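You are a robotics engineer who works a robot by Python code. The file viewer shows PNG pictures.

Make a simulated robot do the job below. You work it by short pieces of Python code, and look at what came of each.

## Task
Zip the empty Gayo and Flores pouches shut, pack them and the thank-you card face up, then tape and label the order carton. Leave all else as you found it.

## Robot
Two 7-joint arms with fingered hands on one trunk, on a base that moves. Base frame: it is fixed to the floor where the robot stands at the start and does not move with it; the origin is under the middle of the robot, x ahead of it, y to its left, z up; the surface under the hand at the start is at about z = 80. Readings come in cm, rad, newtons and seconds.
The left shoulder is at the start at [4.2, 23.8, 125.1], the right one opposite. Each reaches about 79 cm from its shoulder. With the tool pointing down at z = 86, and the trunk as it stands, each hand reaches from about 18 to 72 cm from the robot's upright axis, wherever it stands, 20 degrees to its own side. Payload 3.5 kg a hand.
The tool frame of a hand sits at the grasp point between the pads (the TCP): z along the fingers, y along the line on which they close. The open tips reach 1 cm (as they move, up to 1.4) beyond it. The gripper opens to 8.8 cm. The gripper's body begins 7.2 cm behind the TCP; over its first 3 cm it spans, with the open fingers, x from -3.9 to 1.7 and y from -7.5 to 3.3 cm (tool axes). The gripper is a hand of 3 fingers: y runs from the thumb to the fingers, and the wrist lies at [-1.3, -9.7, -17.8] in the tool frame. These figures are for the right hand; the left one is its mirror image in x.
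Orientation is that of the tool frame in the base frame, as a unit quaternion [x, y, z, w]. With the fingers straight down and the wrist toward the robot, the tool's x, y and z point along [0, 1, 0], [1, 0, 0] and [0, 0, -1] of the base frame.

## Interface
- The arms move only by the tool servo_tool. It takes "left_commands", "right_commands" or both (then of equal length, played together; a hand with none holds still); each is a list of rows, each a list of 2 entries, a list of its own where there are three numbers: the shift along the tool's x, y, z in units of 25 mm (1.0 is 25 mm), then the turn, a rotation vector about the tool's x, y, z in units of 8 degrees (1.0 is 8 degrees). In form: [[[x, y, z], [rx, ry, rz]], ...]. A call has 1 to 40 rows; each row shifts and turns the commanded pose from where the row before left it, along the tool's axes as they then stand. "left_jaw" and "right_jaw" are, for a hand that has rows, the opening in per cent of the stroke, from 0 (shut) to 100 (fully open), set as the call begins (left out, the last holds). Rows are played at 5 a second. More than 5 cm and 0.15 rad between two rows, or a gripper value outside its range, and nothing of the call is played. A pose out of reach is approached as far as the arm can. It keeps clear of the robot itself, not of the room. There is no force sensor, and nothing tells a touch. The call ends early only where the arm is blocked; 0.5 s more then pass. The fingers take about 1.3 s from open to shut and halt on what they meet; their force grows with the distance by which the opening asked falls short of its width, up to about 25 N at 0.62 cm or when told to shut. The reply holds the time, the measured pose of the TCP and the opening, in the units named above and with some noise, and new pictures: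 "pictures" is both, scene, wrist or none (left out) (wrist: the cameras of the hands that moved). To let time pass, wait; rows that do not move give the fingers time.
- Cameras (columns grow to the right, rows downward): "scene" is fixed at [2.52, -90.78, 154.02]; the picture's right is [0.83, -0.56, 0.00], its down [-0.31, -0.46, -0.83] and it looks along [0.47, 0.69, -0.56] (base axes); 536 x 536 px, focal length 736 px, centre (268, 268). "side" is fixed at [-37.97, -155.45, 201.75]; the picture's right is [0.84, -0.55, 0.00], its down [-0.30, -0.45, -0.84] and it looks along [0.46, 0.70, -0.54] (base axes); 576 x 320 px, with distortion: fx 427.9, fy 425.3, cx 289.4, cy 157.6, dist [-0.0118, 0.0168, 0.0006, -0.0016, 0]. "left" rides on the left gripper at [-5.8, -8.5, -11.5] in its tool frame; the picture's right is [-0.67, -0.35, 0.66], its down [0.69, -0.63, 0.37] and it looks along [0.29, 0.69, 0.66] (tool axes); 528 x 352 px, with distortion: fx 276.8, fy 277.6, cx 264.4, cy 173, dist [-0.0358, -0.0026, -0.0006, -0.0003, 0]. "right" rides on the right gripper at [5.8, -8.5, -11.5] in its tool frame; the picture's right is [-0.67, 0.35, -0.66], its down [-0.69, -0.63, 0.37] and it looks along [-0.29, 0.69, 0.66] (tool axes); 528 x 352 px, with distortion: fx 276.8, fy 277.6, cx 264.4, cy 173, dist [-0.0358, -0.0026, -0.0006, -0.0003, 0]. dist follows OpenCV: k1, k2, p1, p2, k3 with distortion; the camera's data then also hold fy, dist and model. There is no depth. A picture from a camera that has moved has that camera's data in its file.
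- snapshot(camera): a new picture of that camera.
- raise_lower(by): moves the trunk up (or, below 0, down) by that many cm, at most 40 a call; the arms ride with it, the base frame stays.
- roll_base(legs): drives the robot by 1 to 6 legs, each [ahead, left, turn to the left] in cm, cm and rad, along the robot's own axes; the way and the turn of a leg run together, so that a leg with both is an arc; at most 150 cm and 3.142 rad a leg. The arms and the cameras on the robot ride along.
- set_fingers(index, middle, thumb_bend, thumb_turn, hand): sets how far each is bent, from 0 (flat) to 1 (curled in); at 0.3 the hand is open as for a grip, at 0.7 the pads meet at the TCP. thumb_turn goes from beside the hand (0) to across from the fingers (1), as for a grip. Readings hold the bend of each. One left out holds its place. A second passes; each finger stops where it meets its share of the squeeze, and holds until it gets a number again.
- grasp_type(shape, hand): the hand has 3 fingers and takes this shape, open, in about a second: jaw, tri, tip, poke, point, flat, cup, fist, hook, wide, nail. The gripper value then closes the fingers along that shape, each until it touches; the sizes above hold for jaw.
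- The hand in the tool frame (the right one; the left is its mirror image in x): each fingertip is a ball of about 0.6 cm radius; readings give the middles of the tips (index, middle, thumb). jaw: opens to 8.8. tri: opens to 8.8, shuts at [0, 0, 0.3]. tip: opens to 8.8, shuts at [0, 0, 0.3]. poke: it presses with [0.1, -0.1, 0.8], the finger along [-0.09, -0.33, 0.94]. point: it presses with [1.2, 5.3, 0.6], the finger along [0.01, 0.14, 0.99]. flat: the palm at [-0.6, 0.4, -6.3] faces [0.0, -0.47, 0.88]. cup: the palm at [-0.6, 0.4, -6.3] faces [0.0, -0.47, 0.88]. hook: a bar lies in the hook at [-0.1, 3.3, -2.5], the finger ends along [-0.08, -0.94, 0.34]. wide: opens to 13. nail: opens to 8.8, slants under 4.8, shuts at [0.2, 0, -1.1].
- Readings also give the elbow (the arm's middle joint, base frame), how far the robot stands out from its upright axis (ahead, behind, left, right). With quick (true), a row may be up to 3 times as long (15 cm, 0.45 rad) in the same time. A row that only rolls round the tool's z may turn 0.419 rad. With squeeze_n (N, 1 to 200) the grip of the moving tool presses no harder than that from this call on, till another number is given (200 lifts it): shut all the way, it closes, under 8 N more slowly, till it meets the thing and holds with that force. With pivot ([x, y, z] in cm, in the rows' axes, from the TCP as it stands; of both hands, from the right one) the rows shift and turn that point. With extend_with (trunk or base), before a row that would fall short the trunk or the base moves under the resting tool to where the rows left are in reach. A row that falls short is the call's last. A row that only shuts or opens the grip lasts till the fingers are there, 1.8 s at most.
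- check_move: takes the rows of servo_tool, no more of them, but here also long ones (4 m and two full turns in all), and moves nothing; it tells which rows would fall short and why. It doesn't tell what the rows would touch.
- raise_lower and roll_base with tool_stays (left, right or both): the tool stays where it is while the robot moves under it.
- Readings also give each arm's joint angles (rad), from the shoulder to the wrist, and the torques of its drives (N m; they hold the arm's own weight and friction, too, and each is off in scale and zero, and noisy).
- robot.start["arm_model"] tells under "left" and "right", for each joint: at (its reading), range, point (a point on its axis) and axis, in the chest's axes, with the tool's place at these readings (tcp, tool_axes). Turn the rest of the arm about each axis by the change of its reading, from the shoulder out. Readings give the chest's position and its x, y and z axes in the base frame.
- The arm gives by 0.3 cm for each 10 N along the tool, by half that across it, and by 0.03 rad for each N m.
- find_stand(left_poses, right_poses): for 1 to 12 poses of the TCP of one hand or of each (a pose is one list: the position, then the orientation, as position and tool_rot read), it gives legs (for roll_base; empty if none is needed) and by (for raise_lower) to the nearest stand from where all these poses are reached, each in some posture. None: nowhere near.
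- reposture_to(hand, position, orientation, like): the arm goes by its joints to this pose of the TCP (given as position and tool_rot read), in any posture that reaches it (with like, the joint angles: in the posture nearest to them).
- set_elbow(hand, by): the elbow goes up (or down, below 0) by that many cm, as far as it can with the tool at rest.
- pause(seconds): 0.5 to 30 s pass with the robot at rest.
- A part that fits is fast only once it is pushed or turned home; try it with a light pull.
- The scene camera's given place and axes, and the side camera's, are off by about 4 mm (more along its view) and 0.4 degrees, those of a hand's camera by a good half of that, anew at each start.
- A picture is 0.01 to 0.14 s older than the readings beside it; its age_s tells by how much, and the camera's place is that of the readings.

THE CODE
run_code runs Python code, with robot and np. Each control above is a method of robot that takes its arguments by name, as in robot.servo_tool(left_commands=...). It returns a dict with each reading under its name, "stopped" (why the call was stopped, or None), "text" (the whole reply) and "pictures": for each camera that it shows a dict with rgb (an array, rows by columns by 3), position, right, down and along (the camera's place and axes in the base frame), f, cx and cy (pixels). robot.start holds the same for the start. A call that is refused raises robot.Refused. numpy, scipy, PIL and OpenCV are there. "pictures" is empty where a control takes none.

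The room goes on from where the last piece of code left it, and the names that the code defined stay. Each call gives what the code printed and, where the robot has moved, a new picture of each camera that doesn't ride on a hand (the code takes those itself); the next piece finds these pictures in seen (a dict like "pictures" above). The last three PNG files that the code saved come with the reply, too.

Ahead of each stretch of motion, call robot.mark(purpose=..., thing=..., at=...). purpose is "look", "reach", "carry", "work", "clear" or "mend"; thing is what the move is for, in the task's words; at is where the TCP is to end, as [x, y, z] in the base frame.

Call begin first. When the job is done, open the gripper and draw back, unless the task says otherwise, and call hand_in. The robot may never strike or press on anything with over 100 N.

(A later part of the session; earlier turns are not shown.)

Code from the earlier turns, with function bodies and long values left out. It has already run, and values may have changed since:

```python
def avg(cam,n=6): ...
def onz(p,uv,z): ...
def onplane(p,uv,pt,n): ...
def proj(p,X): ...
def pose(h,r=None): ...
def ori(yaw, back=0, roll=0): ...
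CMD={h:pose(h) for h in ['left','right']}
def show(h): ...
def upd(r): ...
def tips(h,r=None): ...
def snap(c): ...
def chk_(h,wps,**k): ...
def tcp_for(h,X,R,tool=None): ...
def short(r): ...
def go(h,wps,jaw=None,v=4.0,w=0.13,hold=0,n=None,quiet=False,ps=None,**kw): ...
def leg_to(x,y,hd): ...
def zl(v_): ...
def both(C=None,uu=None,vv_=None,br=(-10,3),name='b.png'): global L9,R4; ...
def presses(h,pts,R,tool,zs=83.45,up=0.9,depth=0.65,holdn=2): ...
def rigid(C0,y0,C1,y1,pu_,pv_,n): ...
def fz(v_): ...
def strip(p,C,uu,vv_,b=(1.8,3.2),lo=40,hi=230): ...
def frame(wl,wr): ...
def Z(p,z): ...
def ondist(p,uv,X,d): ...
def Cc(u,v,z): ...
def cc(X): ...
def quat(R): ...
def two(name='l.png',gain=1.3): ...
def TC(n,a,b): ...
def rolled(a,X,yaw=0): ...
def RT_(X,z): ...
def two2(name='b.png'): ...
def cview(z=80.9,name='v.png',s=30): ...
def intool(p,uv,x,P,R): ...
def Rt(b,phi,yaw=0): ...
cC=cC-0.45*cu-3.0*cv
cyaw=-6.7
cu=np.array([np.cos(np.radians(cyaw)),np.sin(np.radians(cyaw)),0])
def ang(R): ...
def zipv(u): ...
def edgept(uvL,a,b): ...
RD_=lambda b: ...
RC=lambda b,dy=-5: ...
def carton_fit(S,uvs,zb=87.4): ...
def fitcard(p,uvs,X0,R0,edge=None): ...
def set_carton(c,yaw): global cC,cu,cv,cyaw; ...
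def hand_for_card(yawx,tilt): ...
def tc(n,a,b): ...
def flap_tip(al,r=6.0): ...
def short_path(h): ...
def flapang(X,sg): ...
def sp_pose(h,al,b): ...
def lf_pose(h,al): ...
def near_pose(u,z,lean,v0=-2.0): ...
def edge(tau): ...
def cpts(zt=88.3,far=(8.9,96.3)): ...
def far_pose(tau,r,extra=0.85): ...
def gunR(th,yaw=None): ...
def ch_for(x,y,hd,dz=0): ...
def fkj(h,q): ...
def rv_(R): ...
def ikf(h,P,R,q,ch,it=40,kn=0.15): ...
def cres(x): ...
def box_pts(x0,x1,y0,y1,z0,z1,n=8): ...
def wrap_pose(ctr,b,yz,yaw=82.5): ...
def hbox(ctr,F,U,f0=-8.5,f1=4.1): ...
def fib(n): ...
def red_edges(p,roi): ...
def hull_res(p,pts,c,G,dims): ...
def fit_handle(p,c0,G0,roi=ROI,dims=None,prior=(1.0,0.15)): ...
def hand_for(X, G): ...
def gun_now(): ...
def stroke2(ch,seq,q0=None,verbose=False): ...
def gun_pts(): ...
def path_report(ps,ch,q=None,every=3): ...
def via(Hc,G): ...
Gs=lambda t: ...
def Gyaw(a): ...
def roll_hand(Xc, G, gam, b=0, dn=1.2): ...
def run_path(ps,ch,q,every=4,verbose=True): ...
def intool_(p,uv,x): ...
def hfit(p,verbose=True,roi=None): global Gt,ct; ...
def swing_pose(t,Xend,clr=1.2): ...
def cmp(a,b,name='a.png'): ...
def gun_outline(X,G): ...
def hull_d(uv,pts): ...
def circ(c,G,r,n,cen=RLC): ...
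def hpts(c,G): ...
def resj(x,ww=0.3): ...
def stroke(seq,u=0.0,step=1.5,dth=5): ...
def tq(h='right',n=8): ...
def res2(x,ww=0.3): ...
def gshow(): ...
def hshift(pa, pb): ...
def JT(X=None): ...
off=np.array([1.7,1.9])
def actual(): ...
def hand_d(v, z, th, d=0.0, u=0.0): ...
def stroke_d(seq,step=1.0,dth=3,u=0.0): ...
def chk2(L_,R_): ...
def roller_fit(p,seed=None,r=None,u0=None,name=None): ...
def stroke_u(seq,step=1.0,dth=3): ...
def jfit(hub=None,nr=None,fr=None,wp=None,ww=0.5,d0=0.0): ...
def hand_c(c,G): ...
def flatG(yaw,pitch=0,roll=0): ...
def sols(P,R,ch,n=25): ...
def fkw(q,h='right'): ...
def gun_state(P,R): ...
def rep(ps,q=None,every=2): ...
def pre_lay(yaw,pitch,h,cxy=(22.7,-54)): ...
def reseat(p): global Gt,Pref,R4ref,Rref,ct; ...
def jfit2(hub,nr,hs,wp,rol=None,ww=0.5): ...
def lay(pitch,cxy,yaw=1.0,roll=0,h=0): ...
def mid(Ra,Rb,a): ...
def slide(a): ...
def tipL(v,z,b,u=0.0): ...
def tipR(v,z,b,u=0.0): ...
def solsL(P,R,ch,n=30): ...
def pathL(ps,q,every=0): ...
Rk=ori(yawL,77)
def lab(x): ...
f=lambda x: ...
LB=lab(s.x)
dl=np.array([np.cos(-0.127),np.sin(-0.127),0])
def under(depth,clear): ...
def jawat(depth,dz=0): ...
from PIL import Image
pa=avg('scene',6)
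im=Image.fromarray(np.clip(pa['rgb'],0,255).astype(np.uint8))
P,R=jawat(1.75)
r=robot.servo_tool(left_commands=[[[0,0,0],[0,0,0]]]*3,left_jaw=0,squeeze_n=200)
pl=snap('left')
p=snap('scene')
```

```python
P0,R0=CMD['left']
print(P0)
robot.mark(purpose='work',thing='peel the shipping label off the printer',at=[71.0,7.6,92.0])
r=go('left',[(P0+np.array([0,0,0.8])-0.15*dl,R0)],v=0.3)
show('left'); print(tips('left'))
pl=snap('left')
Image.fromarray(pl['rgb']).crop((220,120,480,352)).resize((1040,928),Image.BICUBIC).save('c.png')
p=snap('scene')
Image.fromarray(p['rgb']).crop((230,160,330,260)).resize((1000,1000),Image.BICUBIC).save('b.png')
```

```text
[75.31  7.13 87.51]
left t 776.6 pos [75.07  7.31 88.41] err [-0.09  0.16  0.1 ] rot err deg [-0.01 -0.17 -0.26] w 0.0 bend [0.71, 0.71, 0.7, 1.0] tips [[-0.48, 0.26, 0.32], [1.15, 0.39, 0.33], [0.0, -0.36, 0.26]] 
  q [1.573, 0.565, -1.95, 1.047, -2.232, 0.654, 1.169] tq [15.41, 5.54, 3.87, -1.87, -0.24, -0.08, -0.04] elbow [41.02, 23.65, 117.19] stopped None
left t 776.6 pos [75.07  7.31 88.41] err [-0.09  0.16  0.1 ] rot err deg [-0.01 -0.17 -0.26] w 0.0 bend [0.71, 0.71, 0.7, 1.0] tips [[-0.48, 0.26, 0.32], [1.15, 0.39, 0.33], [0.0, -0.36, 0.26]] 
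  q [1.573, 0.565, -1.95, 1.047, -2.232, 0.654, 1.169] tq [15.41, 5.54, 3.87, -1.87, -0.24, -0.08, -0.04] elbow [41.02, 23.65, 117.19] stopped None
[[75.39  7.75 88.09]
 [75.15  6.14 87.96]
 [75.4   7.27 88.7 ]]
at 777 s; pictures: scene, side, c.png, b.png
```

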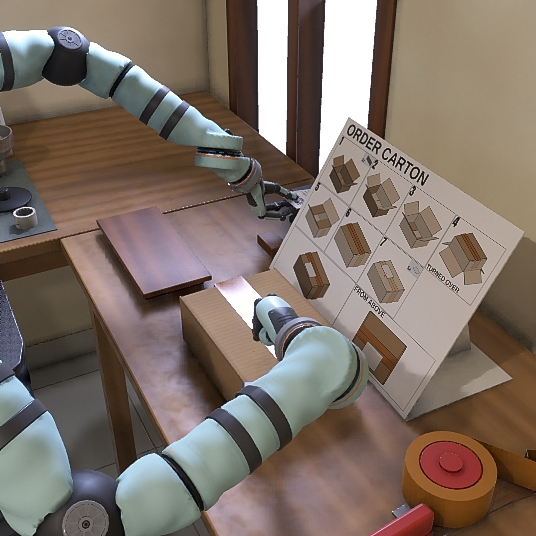

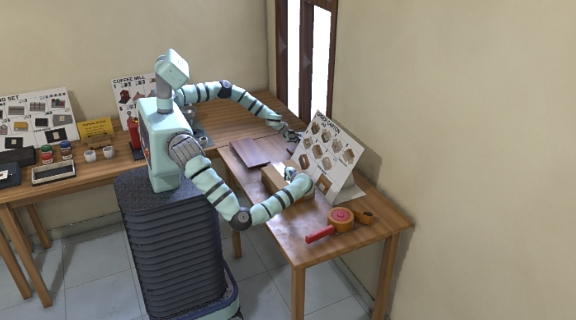

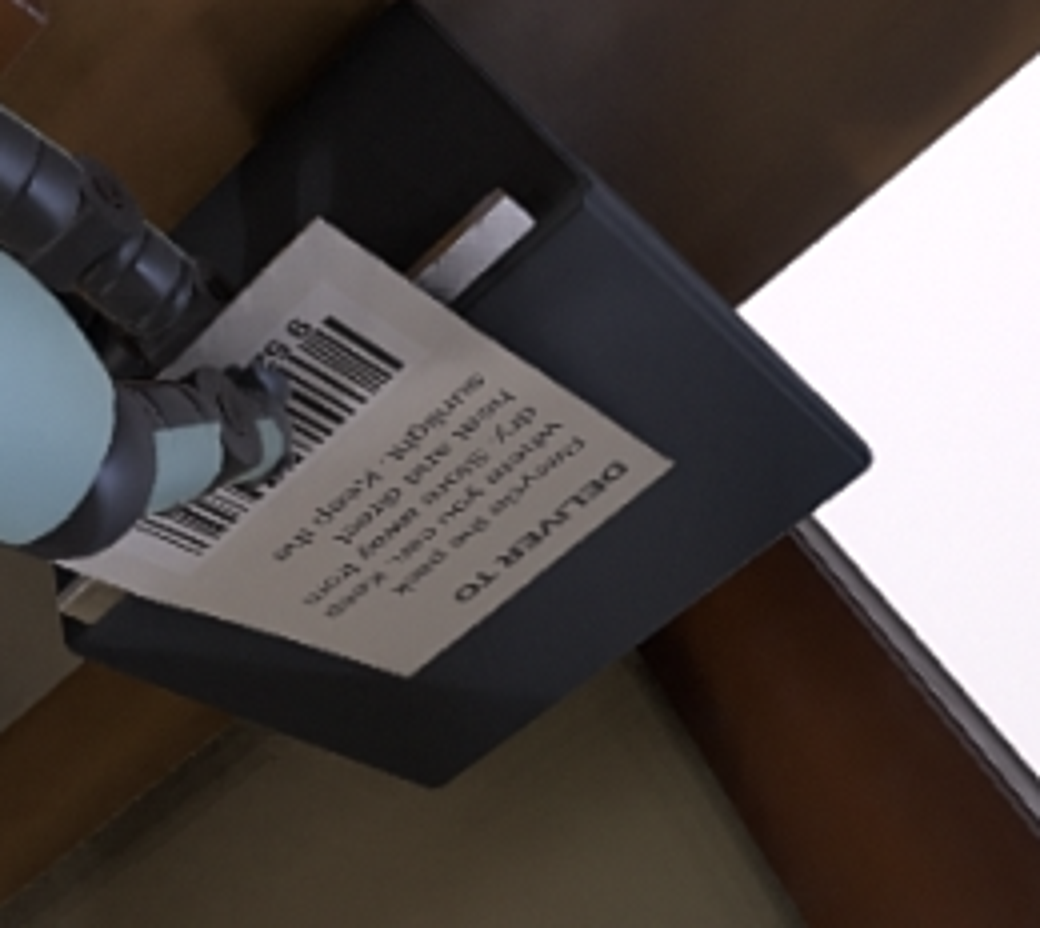

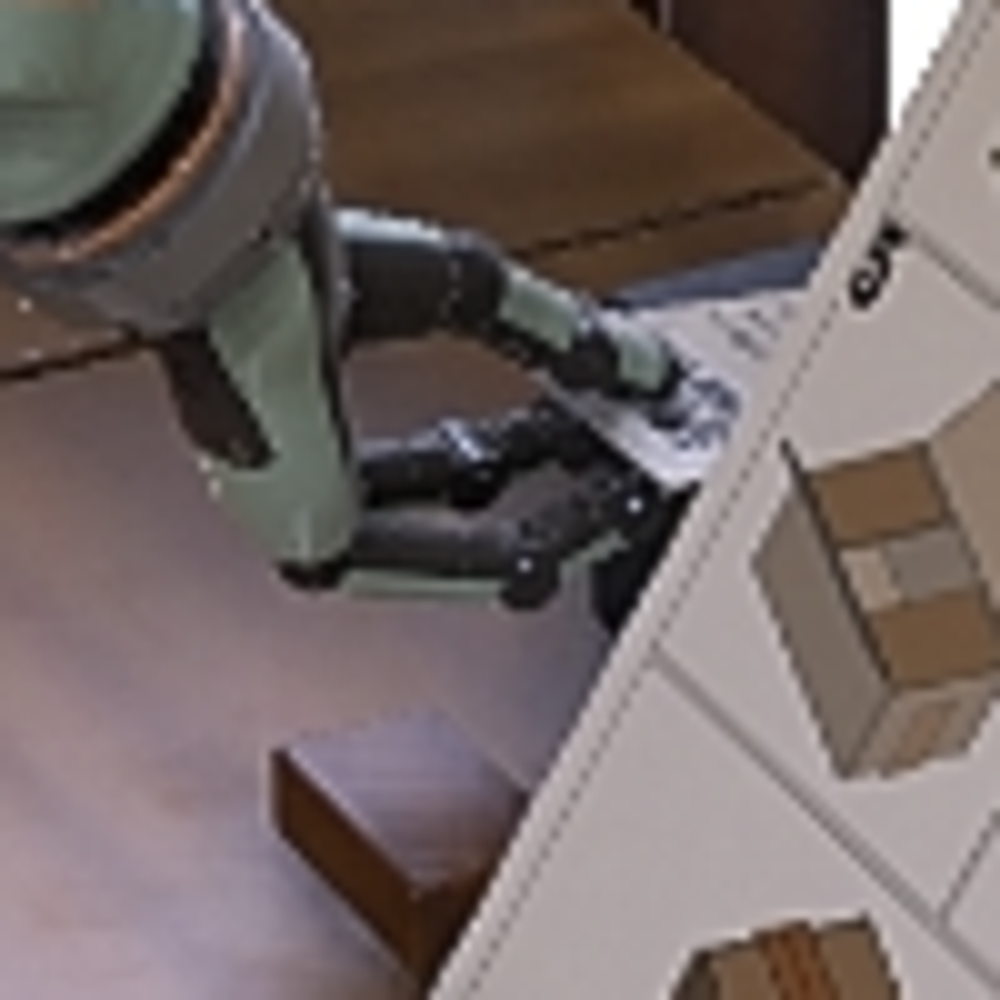

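```python
def views():
    global pl,p
    pl=snap('left')
    Image.fromarray(pl['rgb']).crop((180,60,500,352)).resize((1120,1022),Image.BICUBIC).save('c.png')
    p=snap('scene')
    Image.fromarray(p['rgb']).crop((220,140,340,260)).resize((960,960),Image.BICUBIC).save('b.png')
r=go('left',[(P0+np.array([0,0,2.4])-0.7*dl,R0)],v=0.4)
print(tips('left'))
views()
```

```text
left t 780.4 pos [74.48  7.28 90.05] err [-0.13  0.06  0.14] rot err deg [-0.01 -0.17 -0.26] w 0.0 bend [0.71, 0.71, 0.7, 1.0] tips [[-0.48, 0.26, 0.32], [1.27, 0.3, 0.18], [0.0, -0.36, 0.26]] 
  q [1.611, 0.606, -1.95, 1.129, -2.257, 0.689, 1.192] tq [14.96, 4.72, 3.81, -2.65, -0.23, -0.06, -0.03] elbow [40.7, 24.52, 118.88] stopped None
[[74.8   7.72 89.73]
 [74.42  6.01 89.72]
 [74.81  7.24 90.34]]
at 781 s; pictures: scene, side, c.png, b.png
```

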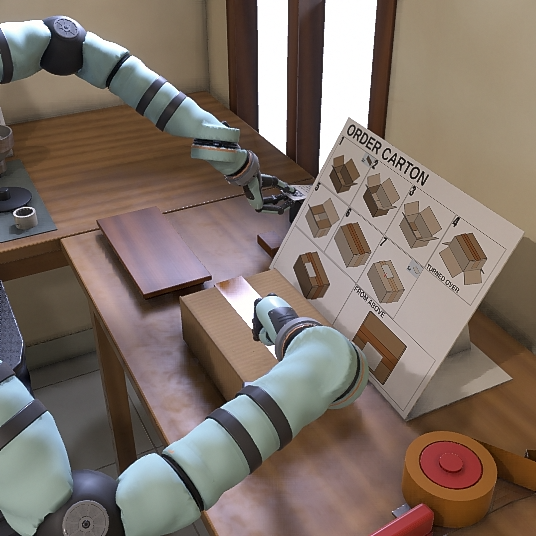

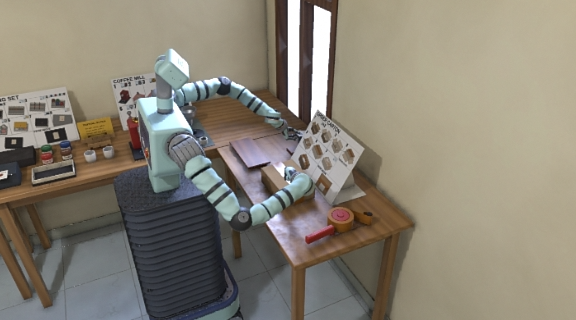

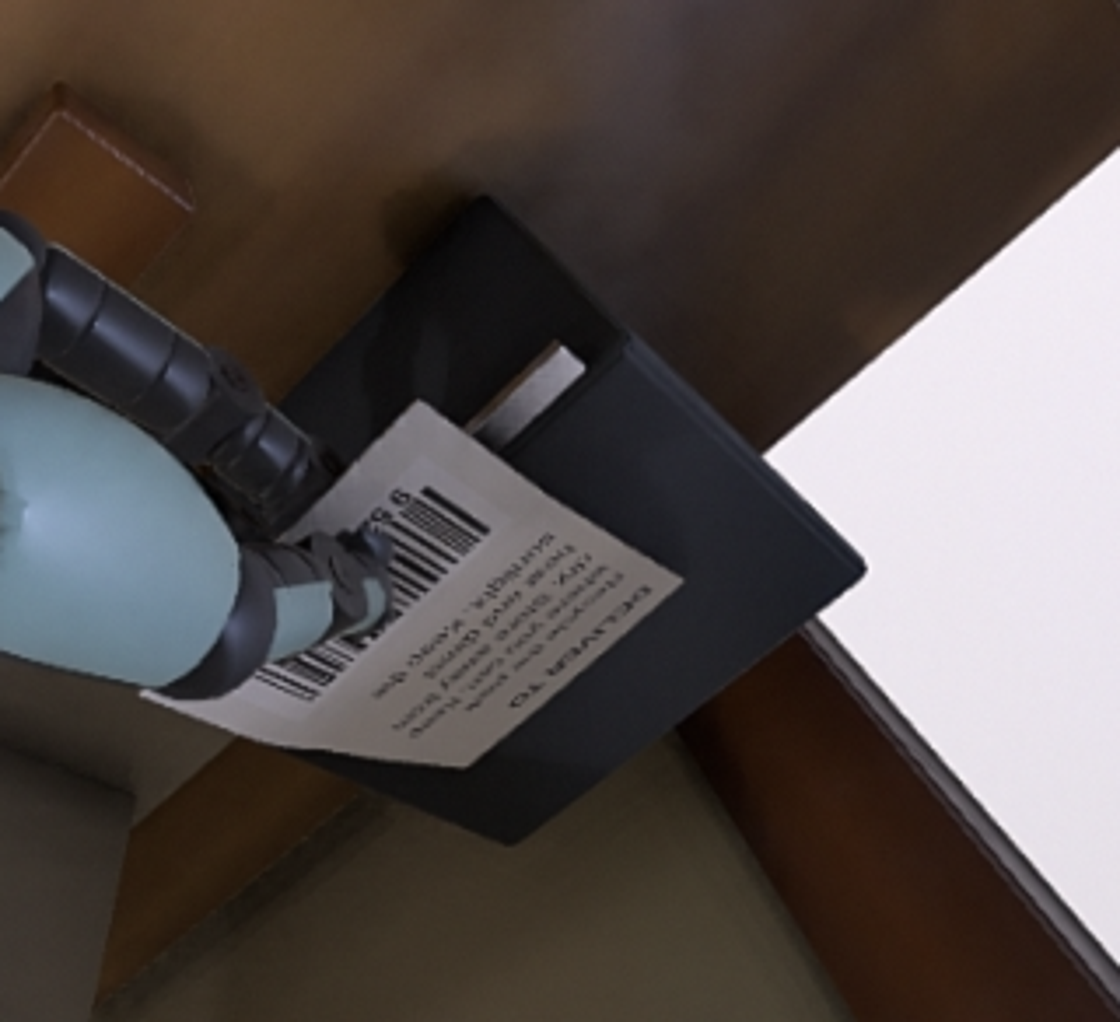

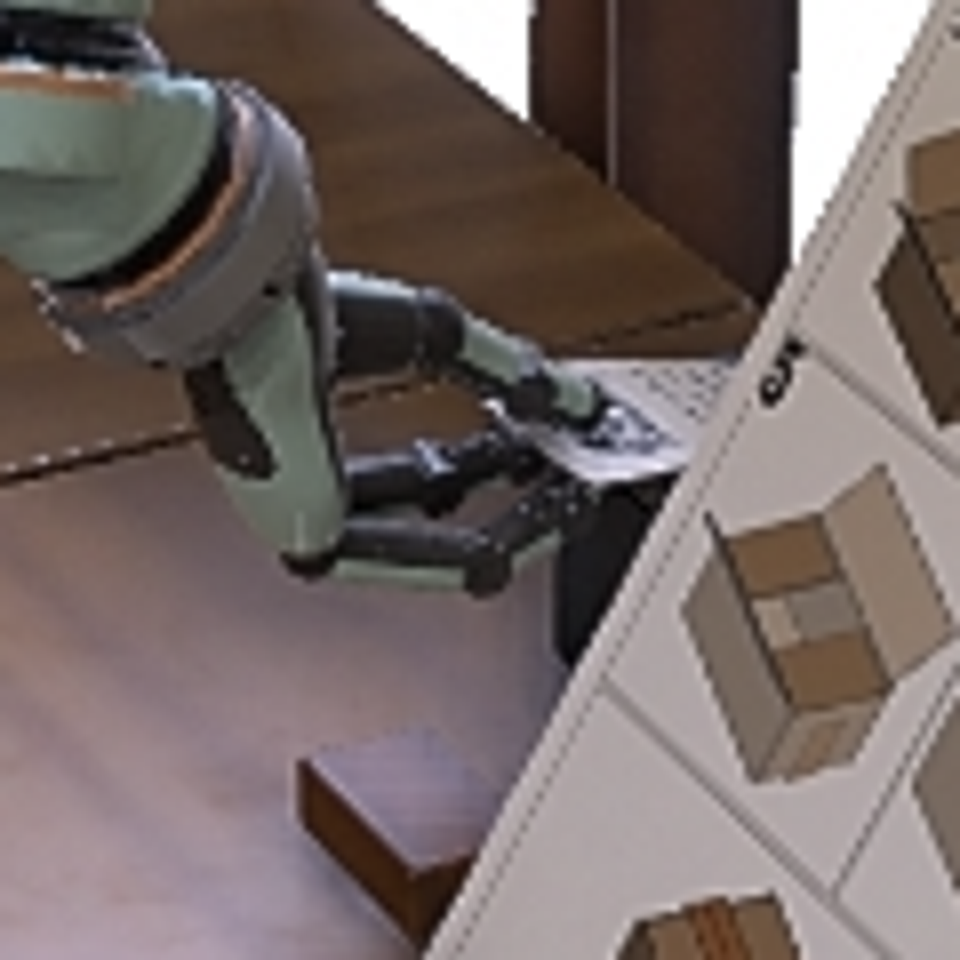

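```python
def cpx(x,y,box=(180,60),s=3.5): return (box[0]+x/s-0.5+0.0, box[1]+y/s-0.5)
for nm,(x,y) in dict(FL=(684,579),FR=(466,768),NL=(420,400),NR=(140,692),prnFL=(866,572),prnFR=(511,845)).items():
    uv=cpx(x,y)
    print(nm,uv,[np.round(onz(pl,uv,z),2) for z in (87.5,90.0)])
print(LB)
print([np.round(proj(pl,X),1) for X in LB])
```

```text
FL (374.92857142857144, 224.92857142857142) [array([83.48,  8.92, 87.5 ]), array([80.22,  9.92, 90.  ])]
FR (312.6428571428571, 278.92857142857144) [array([82.95,  2.11, 87.5 ]), array([79.78,  4.39, 90.  ])]
NL (299.5, 173.78571428571428) [array([75.24,  9.63, 87.5 ]), array([73.52, 10.5 , 90.  ])]
NR (219.5, 257.2142857142857) [array([74.51,  1.42, 87.5 ]), array([72.93,  3.83, 90.  ])]
prnFL (426.92857142857144, 222.92857142857142) [array([87.77, 11.12, 87.5 ]), array([83.71, 11.71, 90.  ])]
prnFR (325.5, 300.92857142857144) [array([86.38,  0.07, 87.5 ]), array([82.57,  2.73, 90.  ])]
[[74.16 10.45 87.43]
 [73.34  4.   87.46]
 [84.    9.2  87.5 ]
 [83.18  2.74 87.53]]
[array([[294. , 155.1]]), array([[223.9, 226.6]]), array([[381.7, 224.7]]), array([[319.6, 275.1]])]
at 781 s; pictures: none, as the robot has not moved
```

```python
pa=avg('scene',4)
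for nm,uv in dict(bl=(270.5,268),br=(405,418)).items():
    print(nm,onz(pa,np.array(uv)-off,80))
bl=onz(pa,np.array((270.5,268))-off,80); br=onz(pa,np.array((405,418))-off,80)
d=(bl-br)/np.linalg.norm(bl-br)
print('top-left',onplane(pa,np.array((348.5,117.5))-off,bl,d),'top-right',onplane(pa,np.array((523.5,232))-off,br,d))
print(cC,cyaw)
im=Image.fromarray(np.clip(pa['rgb'],0,255).astype(np.uint8)).crop((165,255,345,435)).resize((1080,1080),Image.BICUBIC)
from PIL import ImageDraw
dr=ImageDraw.Draw(im)
for u,v,z in [(-8.2,11.3,88.45),(8.2,11.3,88.45),(-8.2,-11.3,88.45),(8.2,-11.3,88.45),(-8.2,11.3,80),(-8.2,0,88.45),(-8.2,5,88.45),(-8.2,-5,88.45),(-2.4,11.3,88.6),(2.4,11.3,88.6),(-2.4,3,88.6),(2.4,3,88.6)]:
    q=np.ravel(proj(pa,Cc(u,v,z)))+off
    x,y=(q[0]+0.5-165)*6,(q[1]+0.5-255)*6
    dr.ellipse((x-4,y-4,x+4,y+4),outline=(255,0,0))
im.save('a.png')
```

```text
bl [65.22  0.58 80.  ]
br [ 59.43 -40.86  80.  ]
top-left [ 79.75  -1.45 106.14] top-right [ 74.17 -42.92 106.08]
[ 49.57 -19.94   0.  ] -5.800000000000001
at 783 s; pictures: a.png
```

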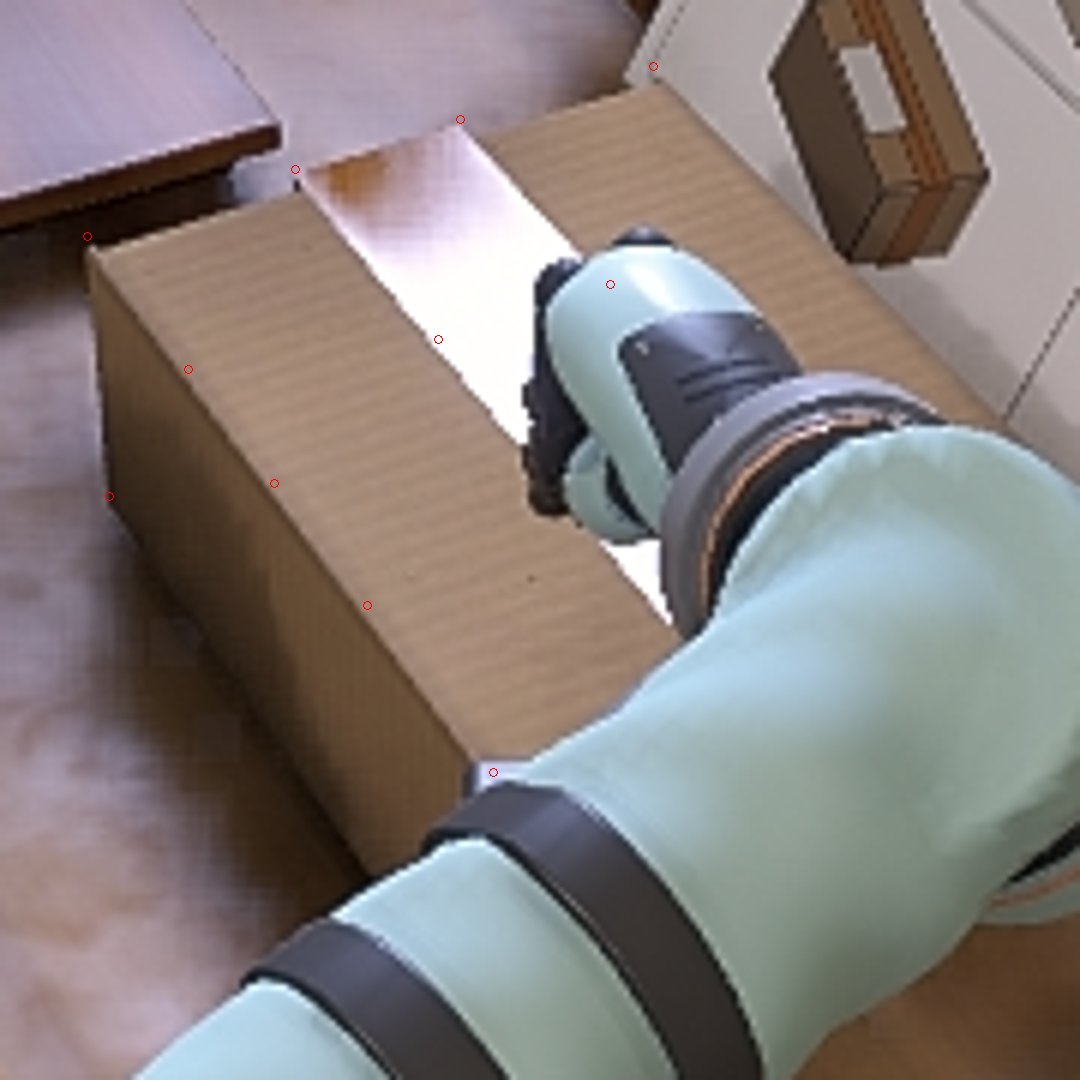

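```python
def spx(x,y,box=(165,255),s=6): return np.array((box[0]+x/s-0.5, box[1]+y/s-0.5))-off
for nm,(x,y),z in [('NLtop',(88,248),88.4),('FLtop',(661,81),88.4),('NLbot',(108,505),80),('Nedge',(472,762),88.4),('Nedge2',(260,487),88.4),('Fedge',(1003,417),88.4),('tapeN',(300,185),88.6),('tapeF',(459,123),88.6),('tapeN2',(668,620),88.6),('tapeN3',(520,437),88.6),('tapeF2',(578,255),88.6)]:
    X=onz(pa,spx(x,y),z); print(nm,np.round(X,2),np.round(cc(X),2))
pr=avg('right',3)
Image.fromarray(np.clip(pr['rgb'],0,255).astype(np.uint8)).resize((1056,704),Image.BICUBIC).save('r.png')
```

```text
NLtop [42.36 -8.23 88.4 ] [-8.36 10.92 88.4 ]
FLtop [ 58.66 -10.17  88.4 ] [ 8.05 10.65 88.4 ]
NLbot [42.34 -8.16 80.  ] [-8.39 10.99 80.  ]
Nedge [ 40.09 -29.75  88.4 ] [ -8.44 -10.71  88.4 ]
Nedge2 [ 41.09 -18.97  88.4 ] [-8.54  0.11 88.4 ]
Fedge [ 57.16 -26.74  88.4 ] [ 8.24 -6.   88.4 ]
tapeN [48.07 -9.12 88.6 ] [-2.59 10.61 88.6 ]
tapeF [52.97 -9.05 88.6 ] [ 2.28 11.19 88.6 ]
tapeN2 [ 46.16 -28.49  88.6 ] [-2.53 -8.85 88.6 ]
tapeN3 [ 47.03 -21.05  88.6 ] [-2.41 -1.36 88.6 ]
tapeF2 [ 52.27 -15.72  88.6 ] [ 2.26  4.48 88.6 ]
at 786 s; pictures: r.png
```

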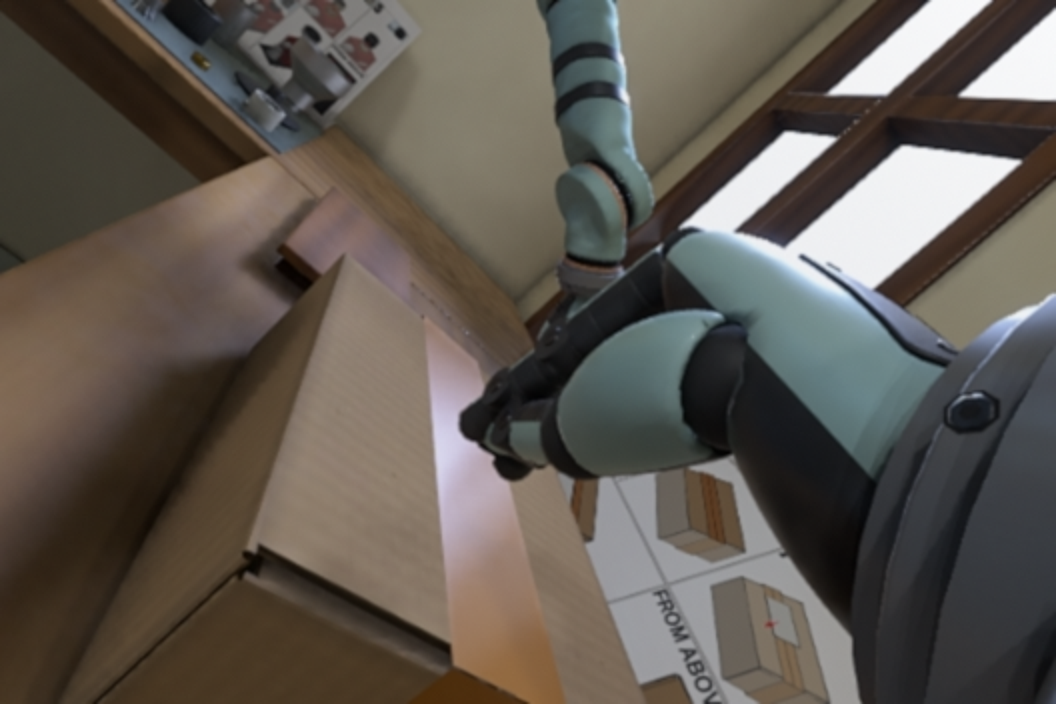

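```python
def tri(obs):
    A=np.zeros((3,3));b=np.zeros(3)
    for p_,uv in obs:
        o=np.array(p_['position'],float); X=onz(p_,uv,80.0 if o[2]>80 else 200); d=(X-o); d/=np.linalg.norm(d)
        M=np.eye(3)-np.outer(d,d); A+=M; b+=M@o
    return np.linalg.solve(A,b)
rp=lambda x,y:(x/2-0.5,y/2-0.5)
X=tri([(pa,spx(88,248)),(pr,rp(345,254))]); print(X,cc(X))
X=tri([(pa,spx(300,185)),(pr,rp(424,317))]); print(X,cc(X))
X=tri([(pa,spx(459,123)),(pr,rp(476,362))]); print(X,cc(X))
for nm,(x,y) in dict(NL=(345,254),NR=(258,546),tapeNR=(452,664),tapeNL=(424,317),flapR=(449,643)).items():
    print(nm,[np.round(cc(onz(pr,rp(x,y),z)),2) for z in (88.2,88.5)])
print(pr['position'],cc(np.array(pr['position'])))
```

```text
[42.26 -8.4  88.53] [-8.45 10.75 88.53]
[47.74 -9.56 88.95] [-2.87 10.14 88.95]
[52.75 -9.05 88.66] [ 2.06 11.16 88.66]
NL [array([-8.33, 11.86, 88.2 ]), array([-8.46, 10.8 , 88.5 ])]
NR [array([ -8.06, -10.35,  88.2 ]), array([ -8.19, -10.68,  88.5 ])]
tapeNR [array([ -2.15, -10.85,  88.2 ]), array([ -2.48, -11.16,  88.5 ])]
tapeNL [array([-2.15, 12.8 , 88.2 ]), array([-2.47, 11.72, 88.5 ])]
flapR [array([ -2.19, -10.26,  88.2 ]), array([ -2.52, -10.58,  88.5 ])]
[ 35.42 -38.86  97.34] [-12.17 -20.25  97.34]
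at 786 s; pictures: none, as the robot has not moved
```

```python
yawP=cyaw+90+0.3
W=[(np.array([68,8.2,93.5]),Rk),(np.array([58,6.5,96.]),ori(155,75)),(np.array([49.5,-4,96.]),ori(112,73)),(Cc(-4.25,4.0,95.),ori(yawP,72))]
print(chk_('left',W))
```

```text
every row is in reach
at 788 s; pictures: scene, side
```

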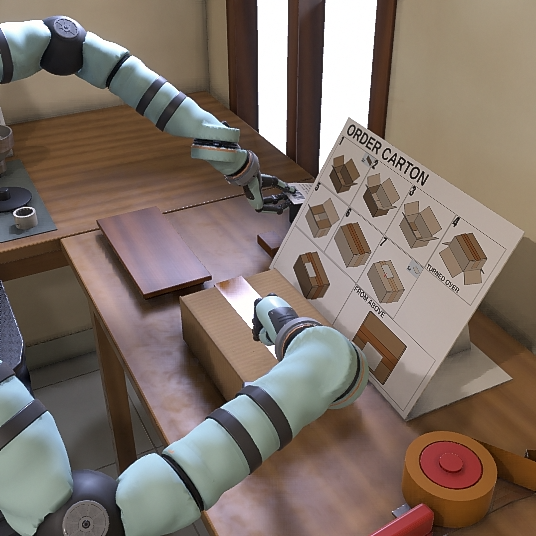

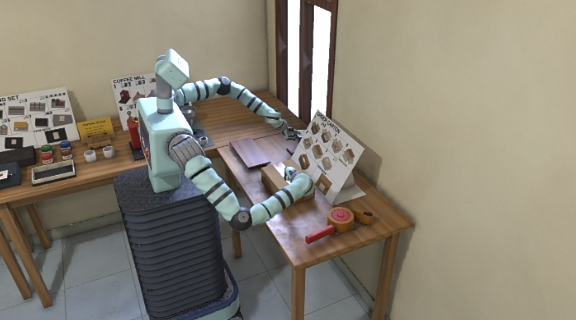

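```python
robot.mark(purpose='carry',thing='shipping label to the carton top',at=[round(float(x),1) for x in Cc(-4.25,3.0,91.)])
r=go('left',[(np.array([73.2,7.5,92.]),Rk)]+W[:2],v=1.6)
pl=avg('left',2); p=avg('scene',3)
u8=lambda a:Image.fromarray(np.clip(a['rgb'],0,255).astype(np.uint8))
u8(pl).resize((1056,704),Image.BICUBIC).save('c.png')
u8(p).crop((130,110,330,310)).resize((1000,1000),Image.BICUBIC).save('b.png')
```

```text
left t 790.9 pos [57.86  6.7  96.  ] err [-0.14  0.2   0.  ] rot err deg [0.29 0.07 0.08] w 0.0 bend [0.71, 0.71, 0.7, 1.0] tips [[-0.53, 0.23, 0.27], [0.86, 0.52, 0.24], [-0.07, -0.41, 0.13]] 
  q [1.833, 0.99, -2.032, 2.025, -2.644, 0.845, 1.41] tq [11.9, 3.08, 4.2, -0.96, -0.25, -0.05, -0.01] elbow [37.5, 33.52, 127.81] stopped None
at 791 s; pictures: scene, side, c.png, b.png
```

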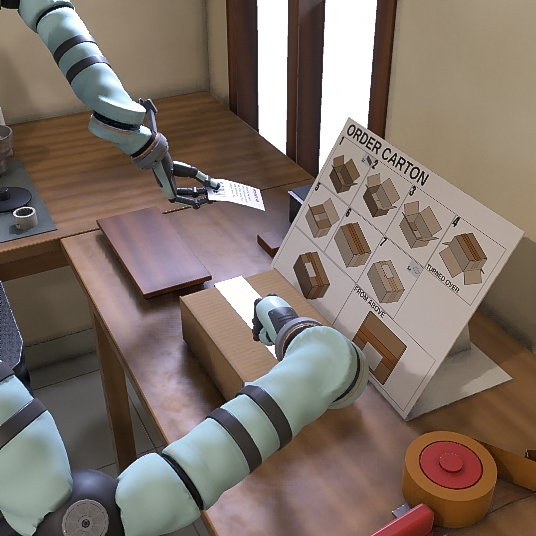

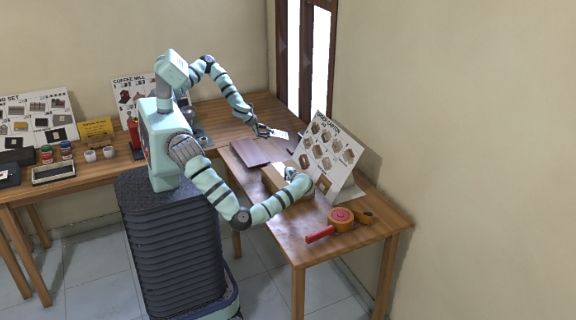

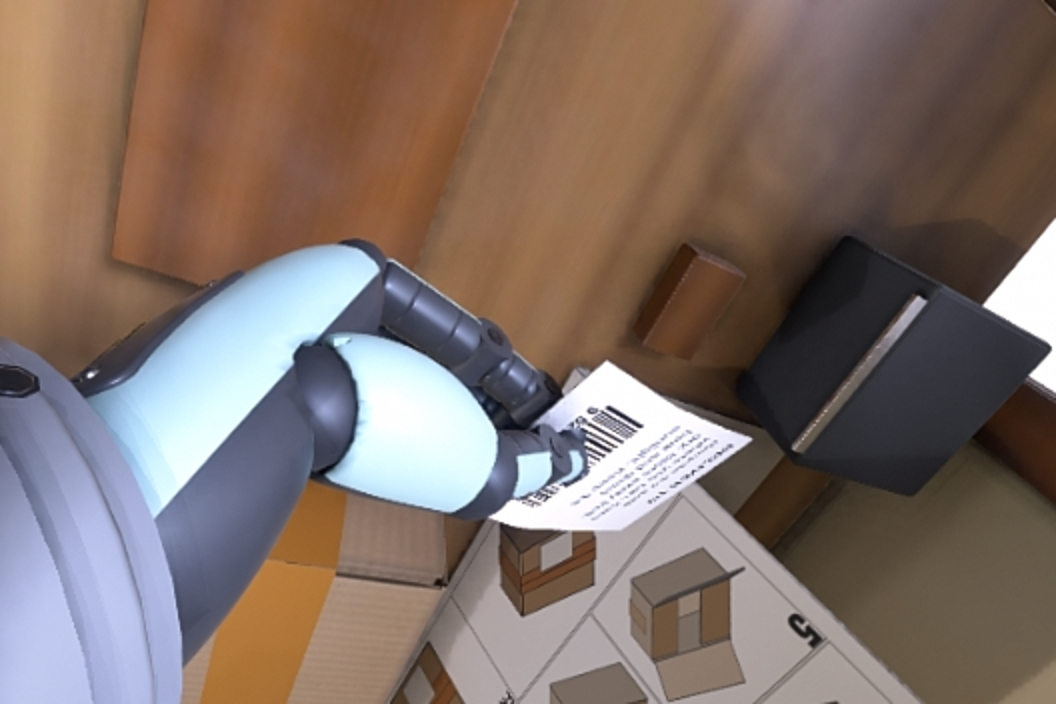

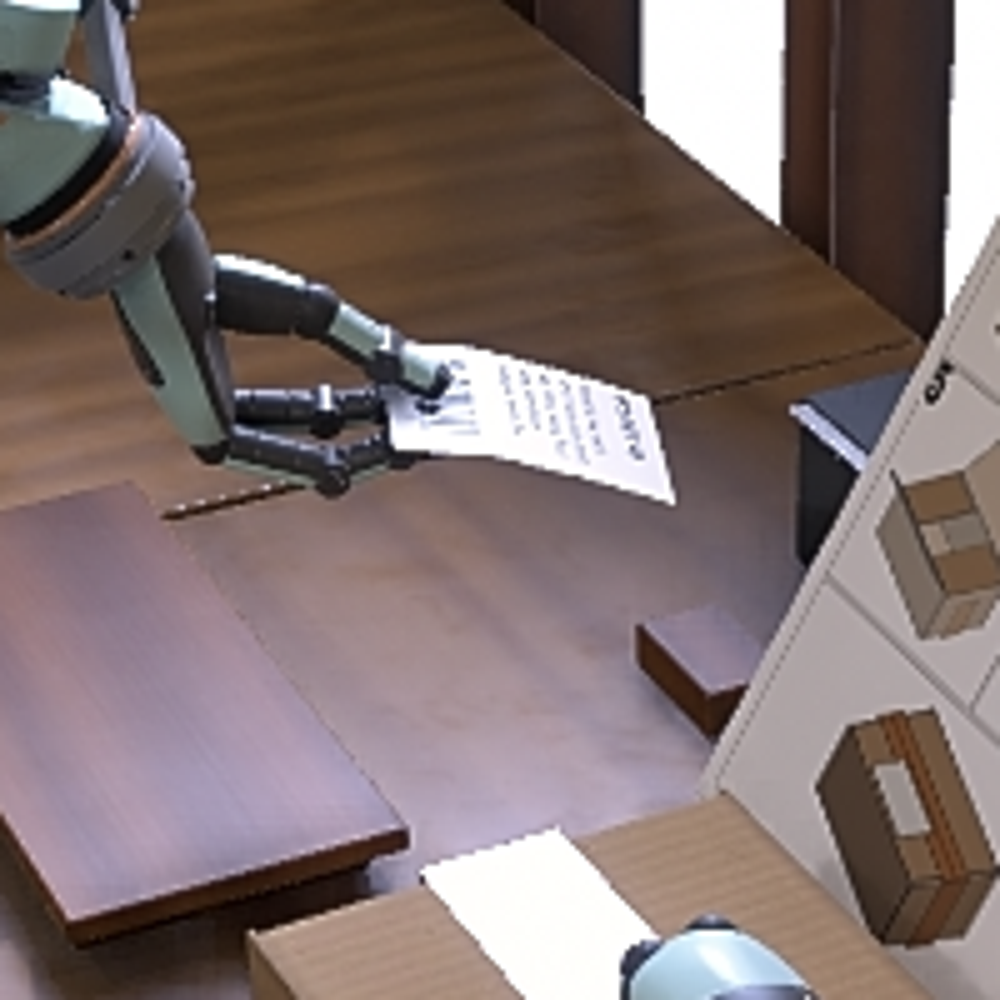

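```python
u8(pl).crop((230,165,390,275)).resize((1280,880),Image.BICUBIC).save('c.png')
u8(p).crop((195,170,275,220)).resize((1280,800),Image.BICUBIC).save('b.png')
sp2=lambda x,y:spx(x,y,(130,110),5)
Pm,Rm=pose('left')
res={}
for nm,a,b in [('FL',(753,440),(650,397)),('FR',(621,531),(677,505)),('NR',(484,518),(391,450))]:
    X=tri([(pl,rp(*a)),(p,sp2(*b))]); res[nm]=X
    print(nm,np.round(X,2),'rel',np.round(X-Pm,2),'tool',np.round(Rm.T@(X-Pm),2), np.round(np.ravel(proj(pl,X))-rp(*a),1),np.round(np.ravel(proj(p,X))-sp2(*b),1))
print(np.linalg.norm(res['FL']-res['FR']),np.linalg.norm(res['NR']-res['FR']))
```

```text
FL [66.67  6.12 93.27] rel [ 8.81 -0.58 -2.73] tool [-3.17  0.49  8.67] [-0.5 -0.3] [ 0.1 -0.2]
FR [63.86  0.2  92.57] rel [ 6.   -6.5  -3.43] tool [3.38 1.16 8.79] [-0.9 -0.6] [ 0.3 -0.4]
NR [55.87  4.22 95.86] rel [-1.99 -2.48 -0.14] tool [ 3.09  0.32 -0.7 ] [-12.5  -8.7] [ 4.1 -3.2]
6.587267778418384 9.530044323010454
at 791 s; pictures: c.png, b.png
```

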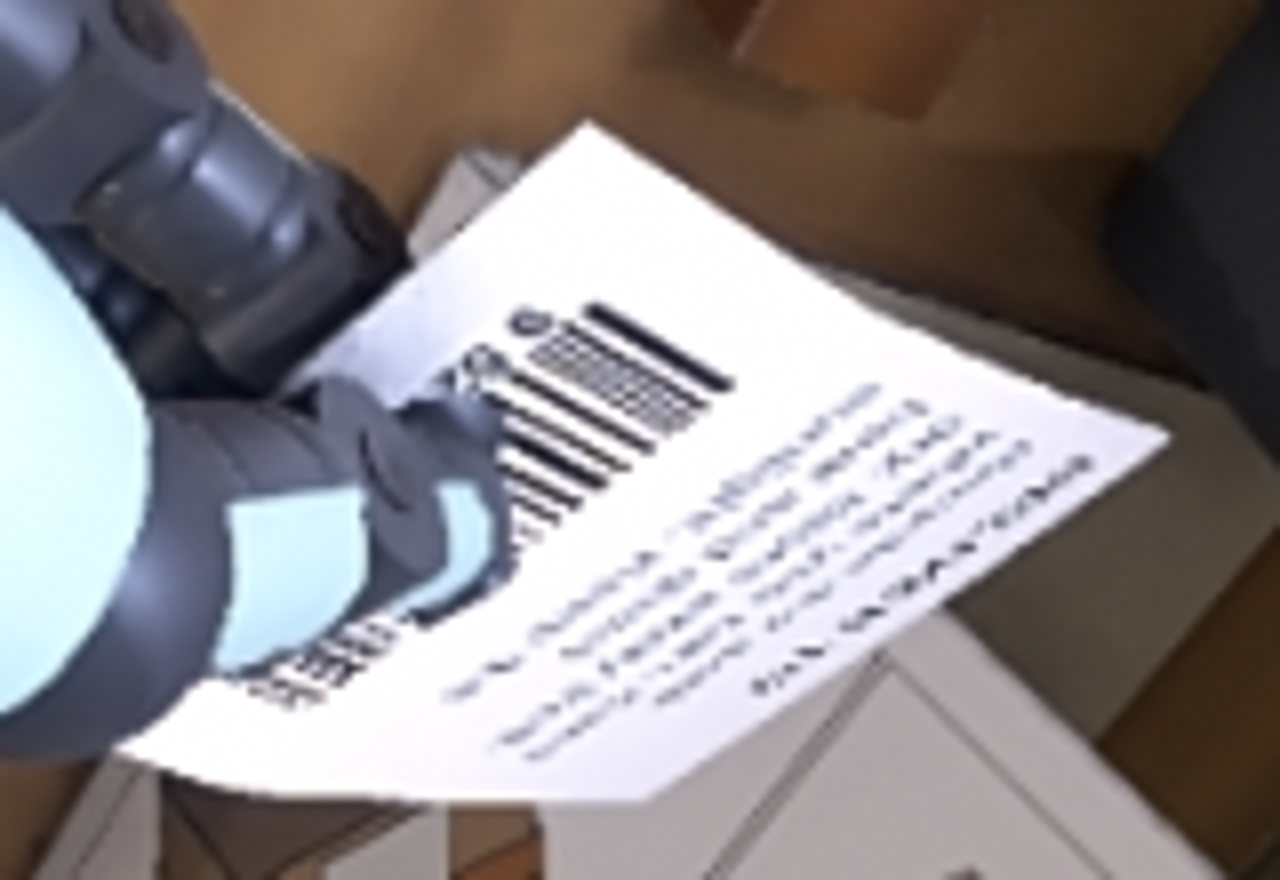

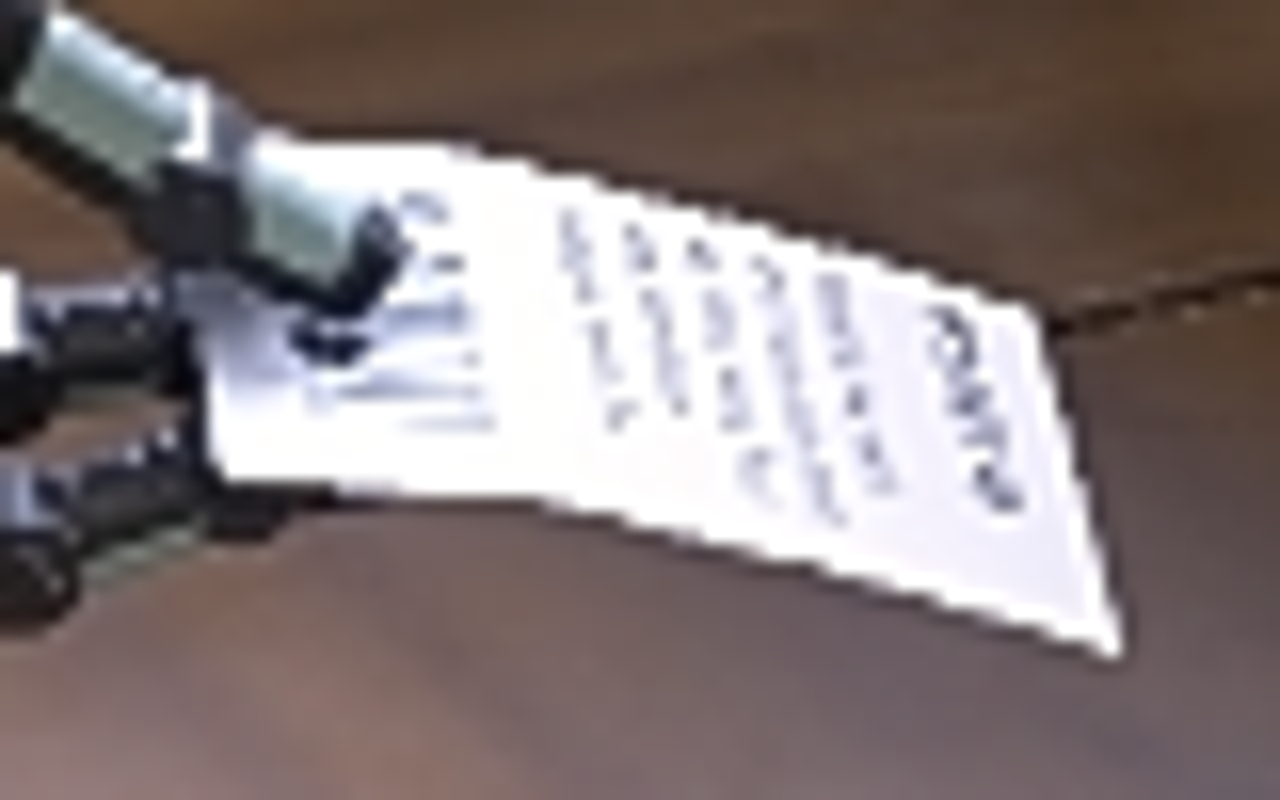

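```python
from scipy.spatial.transform import Rotation as Rot
Rzt=lambda a:Rot.from_euler('z',a,degrees=True).as_matrix()
fe=np.array([0.1,0.82,8.73])
Rp=ori(yawP,74)@Rzt(-5.8)
def place(u,v,z,R=None):
    R=Rp if R is None else R
    return (Cc(u,v,z)-R@fe,R)
print(place(-4.25,-5,88.55)[0],cc(place(-4.25,-5,88.55)[0]))
print(Rp@(np.array([3.38,1.16,8.79])-np.array([-3.17,0.49,8.67])),cu)
W2=[(np.array([49.5,-4,96.]),ori(112,74)@Rzt(-3)),place(-4.25,-3.2,91.3),place(-4.25,-4.9,89.6)]
print(chk_('left',W2+[place(-4.25,-5,88.0),place(-4.25,3,88.3)]))
print(tipR(-8,93,-35,-4.1),CMD['right'],tips('right'))
```

```text
[ 45.8  -16.37  91.73] [-4.11  3.17 91.73]
[-6.56  0.52 -0.04] [ 0.99 -0.1   0.  ]
every row is in reach
(array([ 44.51, -27.36,  93.24]), array([[-0.96,  0.22,  0.16],
       [ 0.27,  0.79,  0.55],
       [ 0.  ,  0.57, -0.82]])) (array([ 44.58, -27.31,  92.54]), array([[-0.96,  0.23,  0.15],
       [ 0.27,  0.79,  0.54],
       [ 0.01,  0.56, -0.83]])) [[ 44.18 -26.83  92.38]
 [ 45.51 -27.61  92.27]
 [ 44.85 -27.04  92.57]]
at 793 s; pictures: scene, side
```

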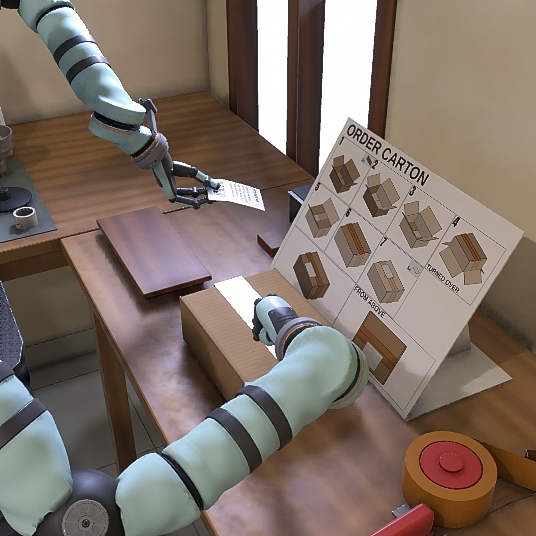

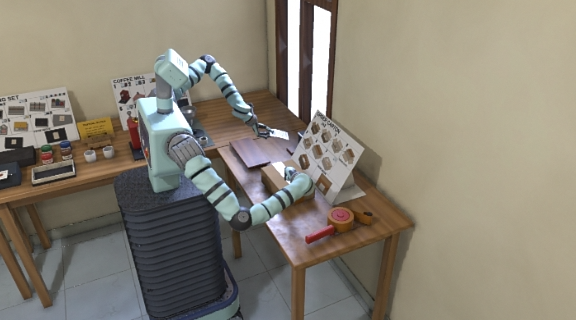

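```python
Rp=ori(yawP-0.7,74)@Rzt(-5.8)
W2=[(np.array([49.5,-4,96.]),ori(112,74)@Rzt(-3)),place(-4.25,-3.2,91.3),place(-4.25,-4.9,89.6)]
r=go('left',W2,v=1.8)
def views3():
    global pl,p,pr
    pl=avg('left',2); p=avg('scene',3); pr=avg('right',2)
    u8(pl).resize((1056,704),Image.BICUBIC).save('c.png')
    u8(p).crop((160,220,320,380)).resize((960,960),Image.BICUBIC).save('b.png')
    u8(pr).crop((100,60,340,300)).resize((960,960),Image.BICUBIC).save('r.png')
views3()
```

```text
left t 799.3 pos [ 45.66 -16.1   92.8 ] err [-0.25  0.19  0.02] rot err deg [ 0.15 -0.24 -0.15] w 0.0 bend [0.71, 0.71, 0.7, 1.0] tips [[-0.53, 0.3, 0.34], [0.89, 0.43, 0.23], [-0.11, -0.46, 0.11]] 
  q [2.126, 0.286, -2.438, 1.593, -2.159, -0.449, 1.272] tq [13.52, 5.61, 1.88, -2.92, 0.08, -0.14, 0.0] elbow [37.23, 12.04, 130.51] stopped None
at 800 s; pictures: scene, side, c.png, b.png, r.png
```

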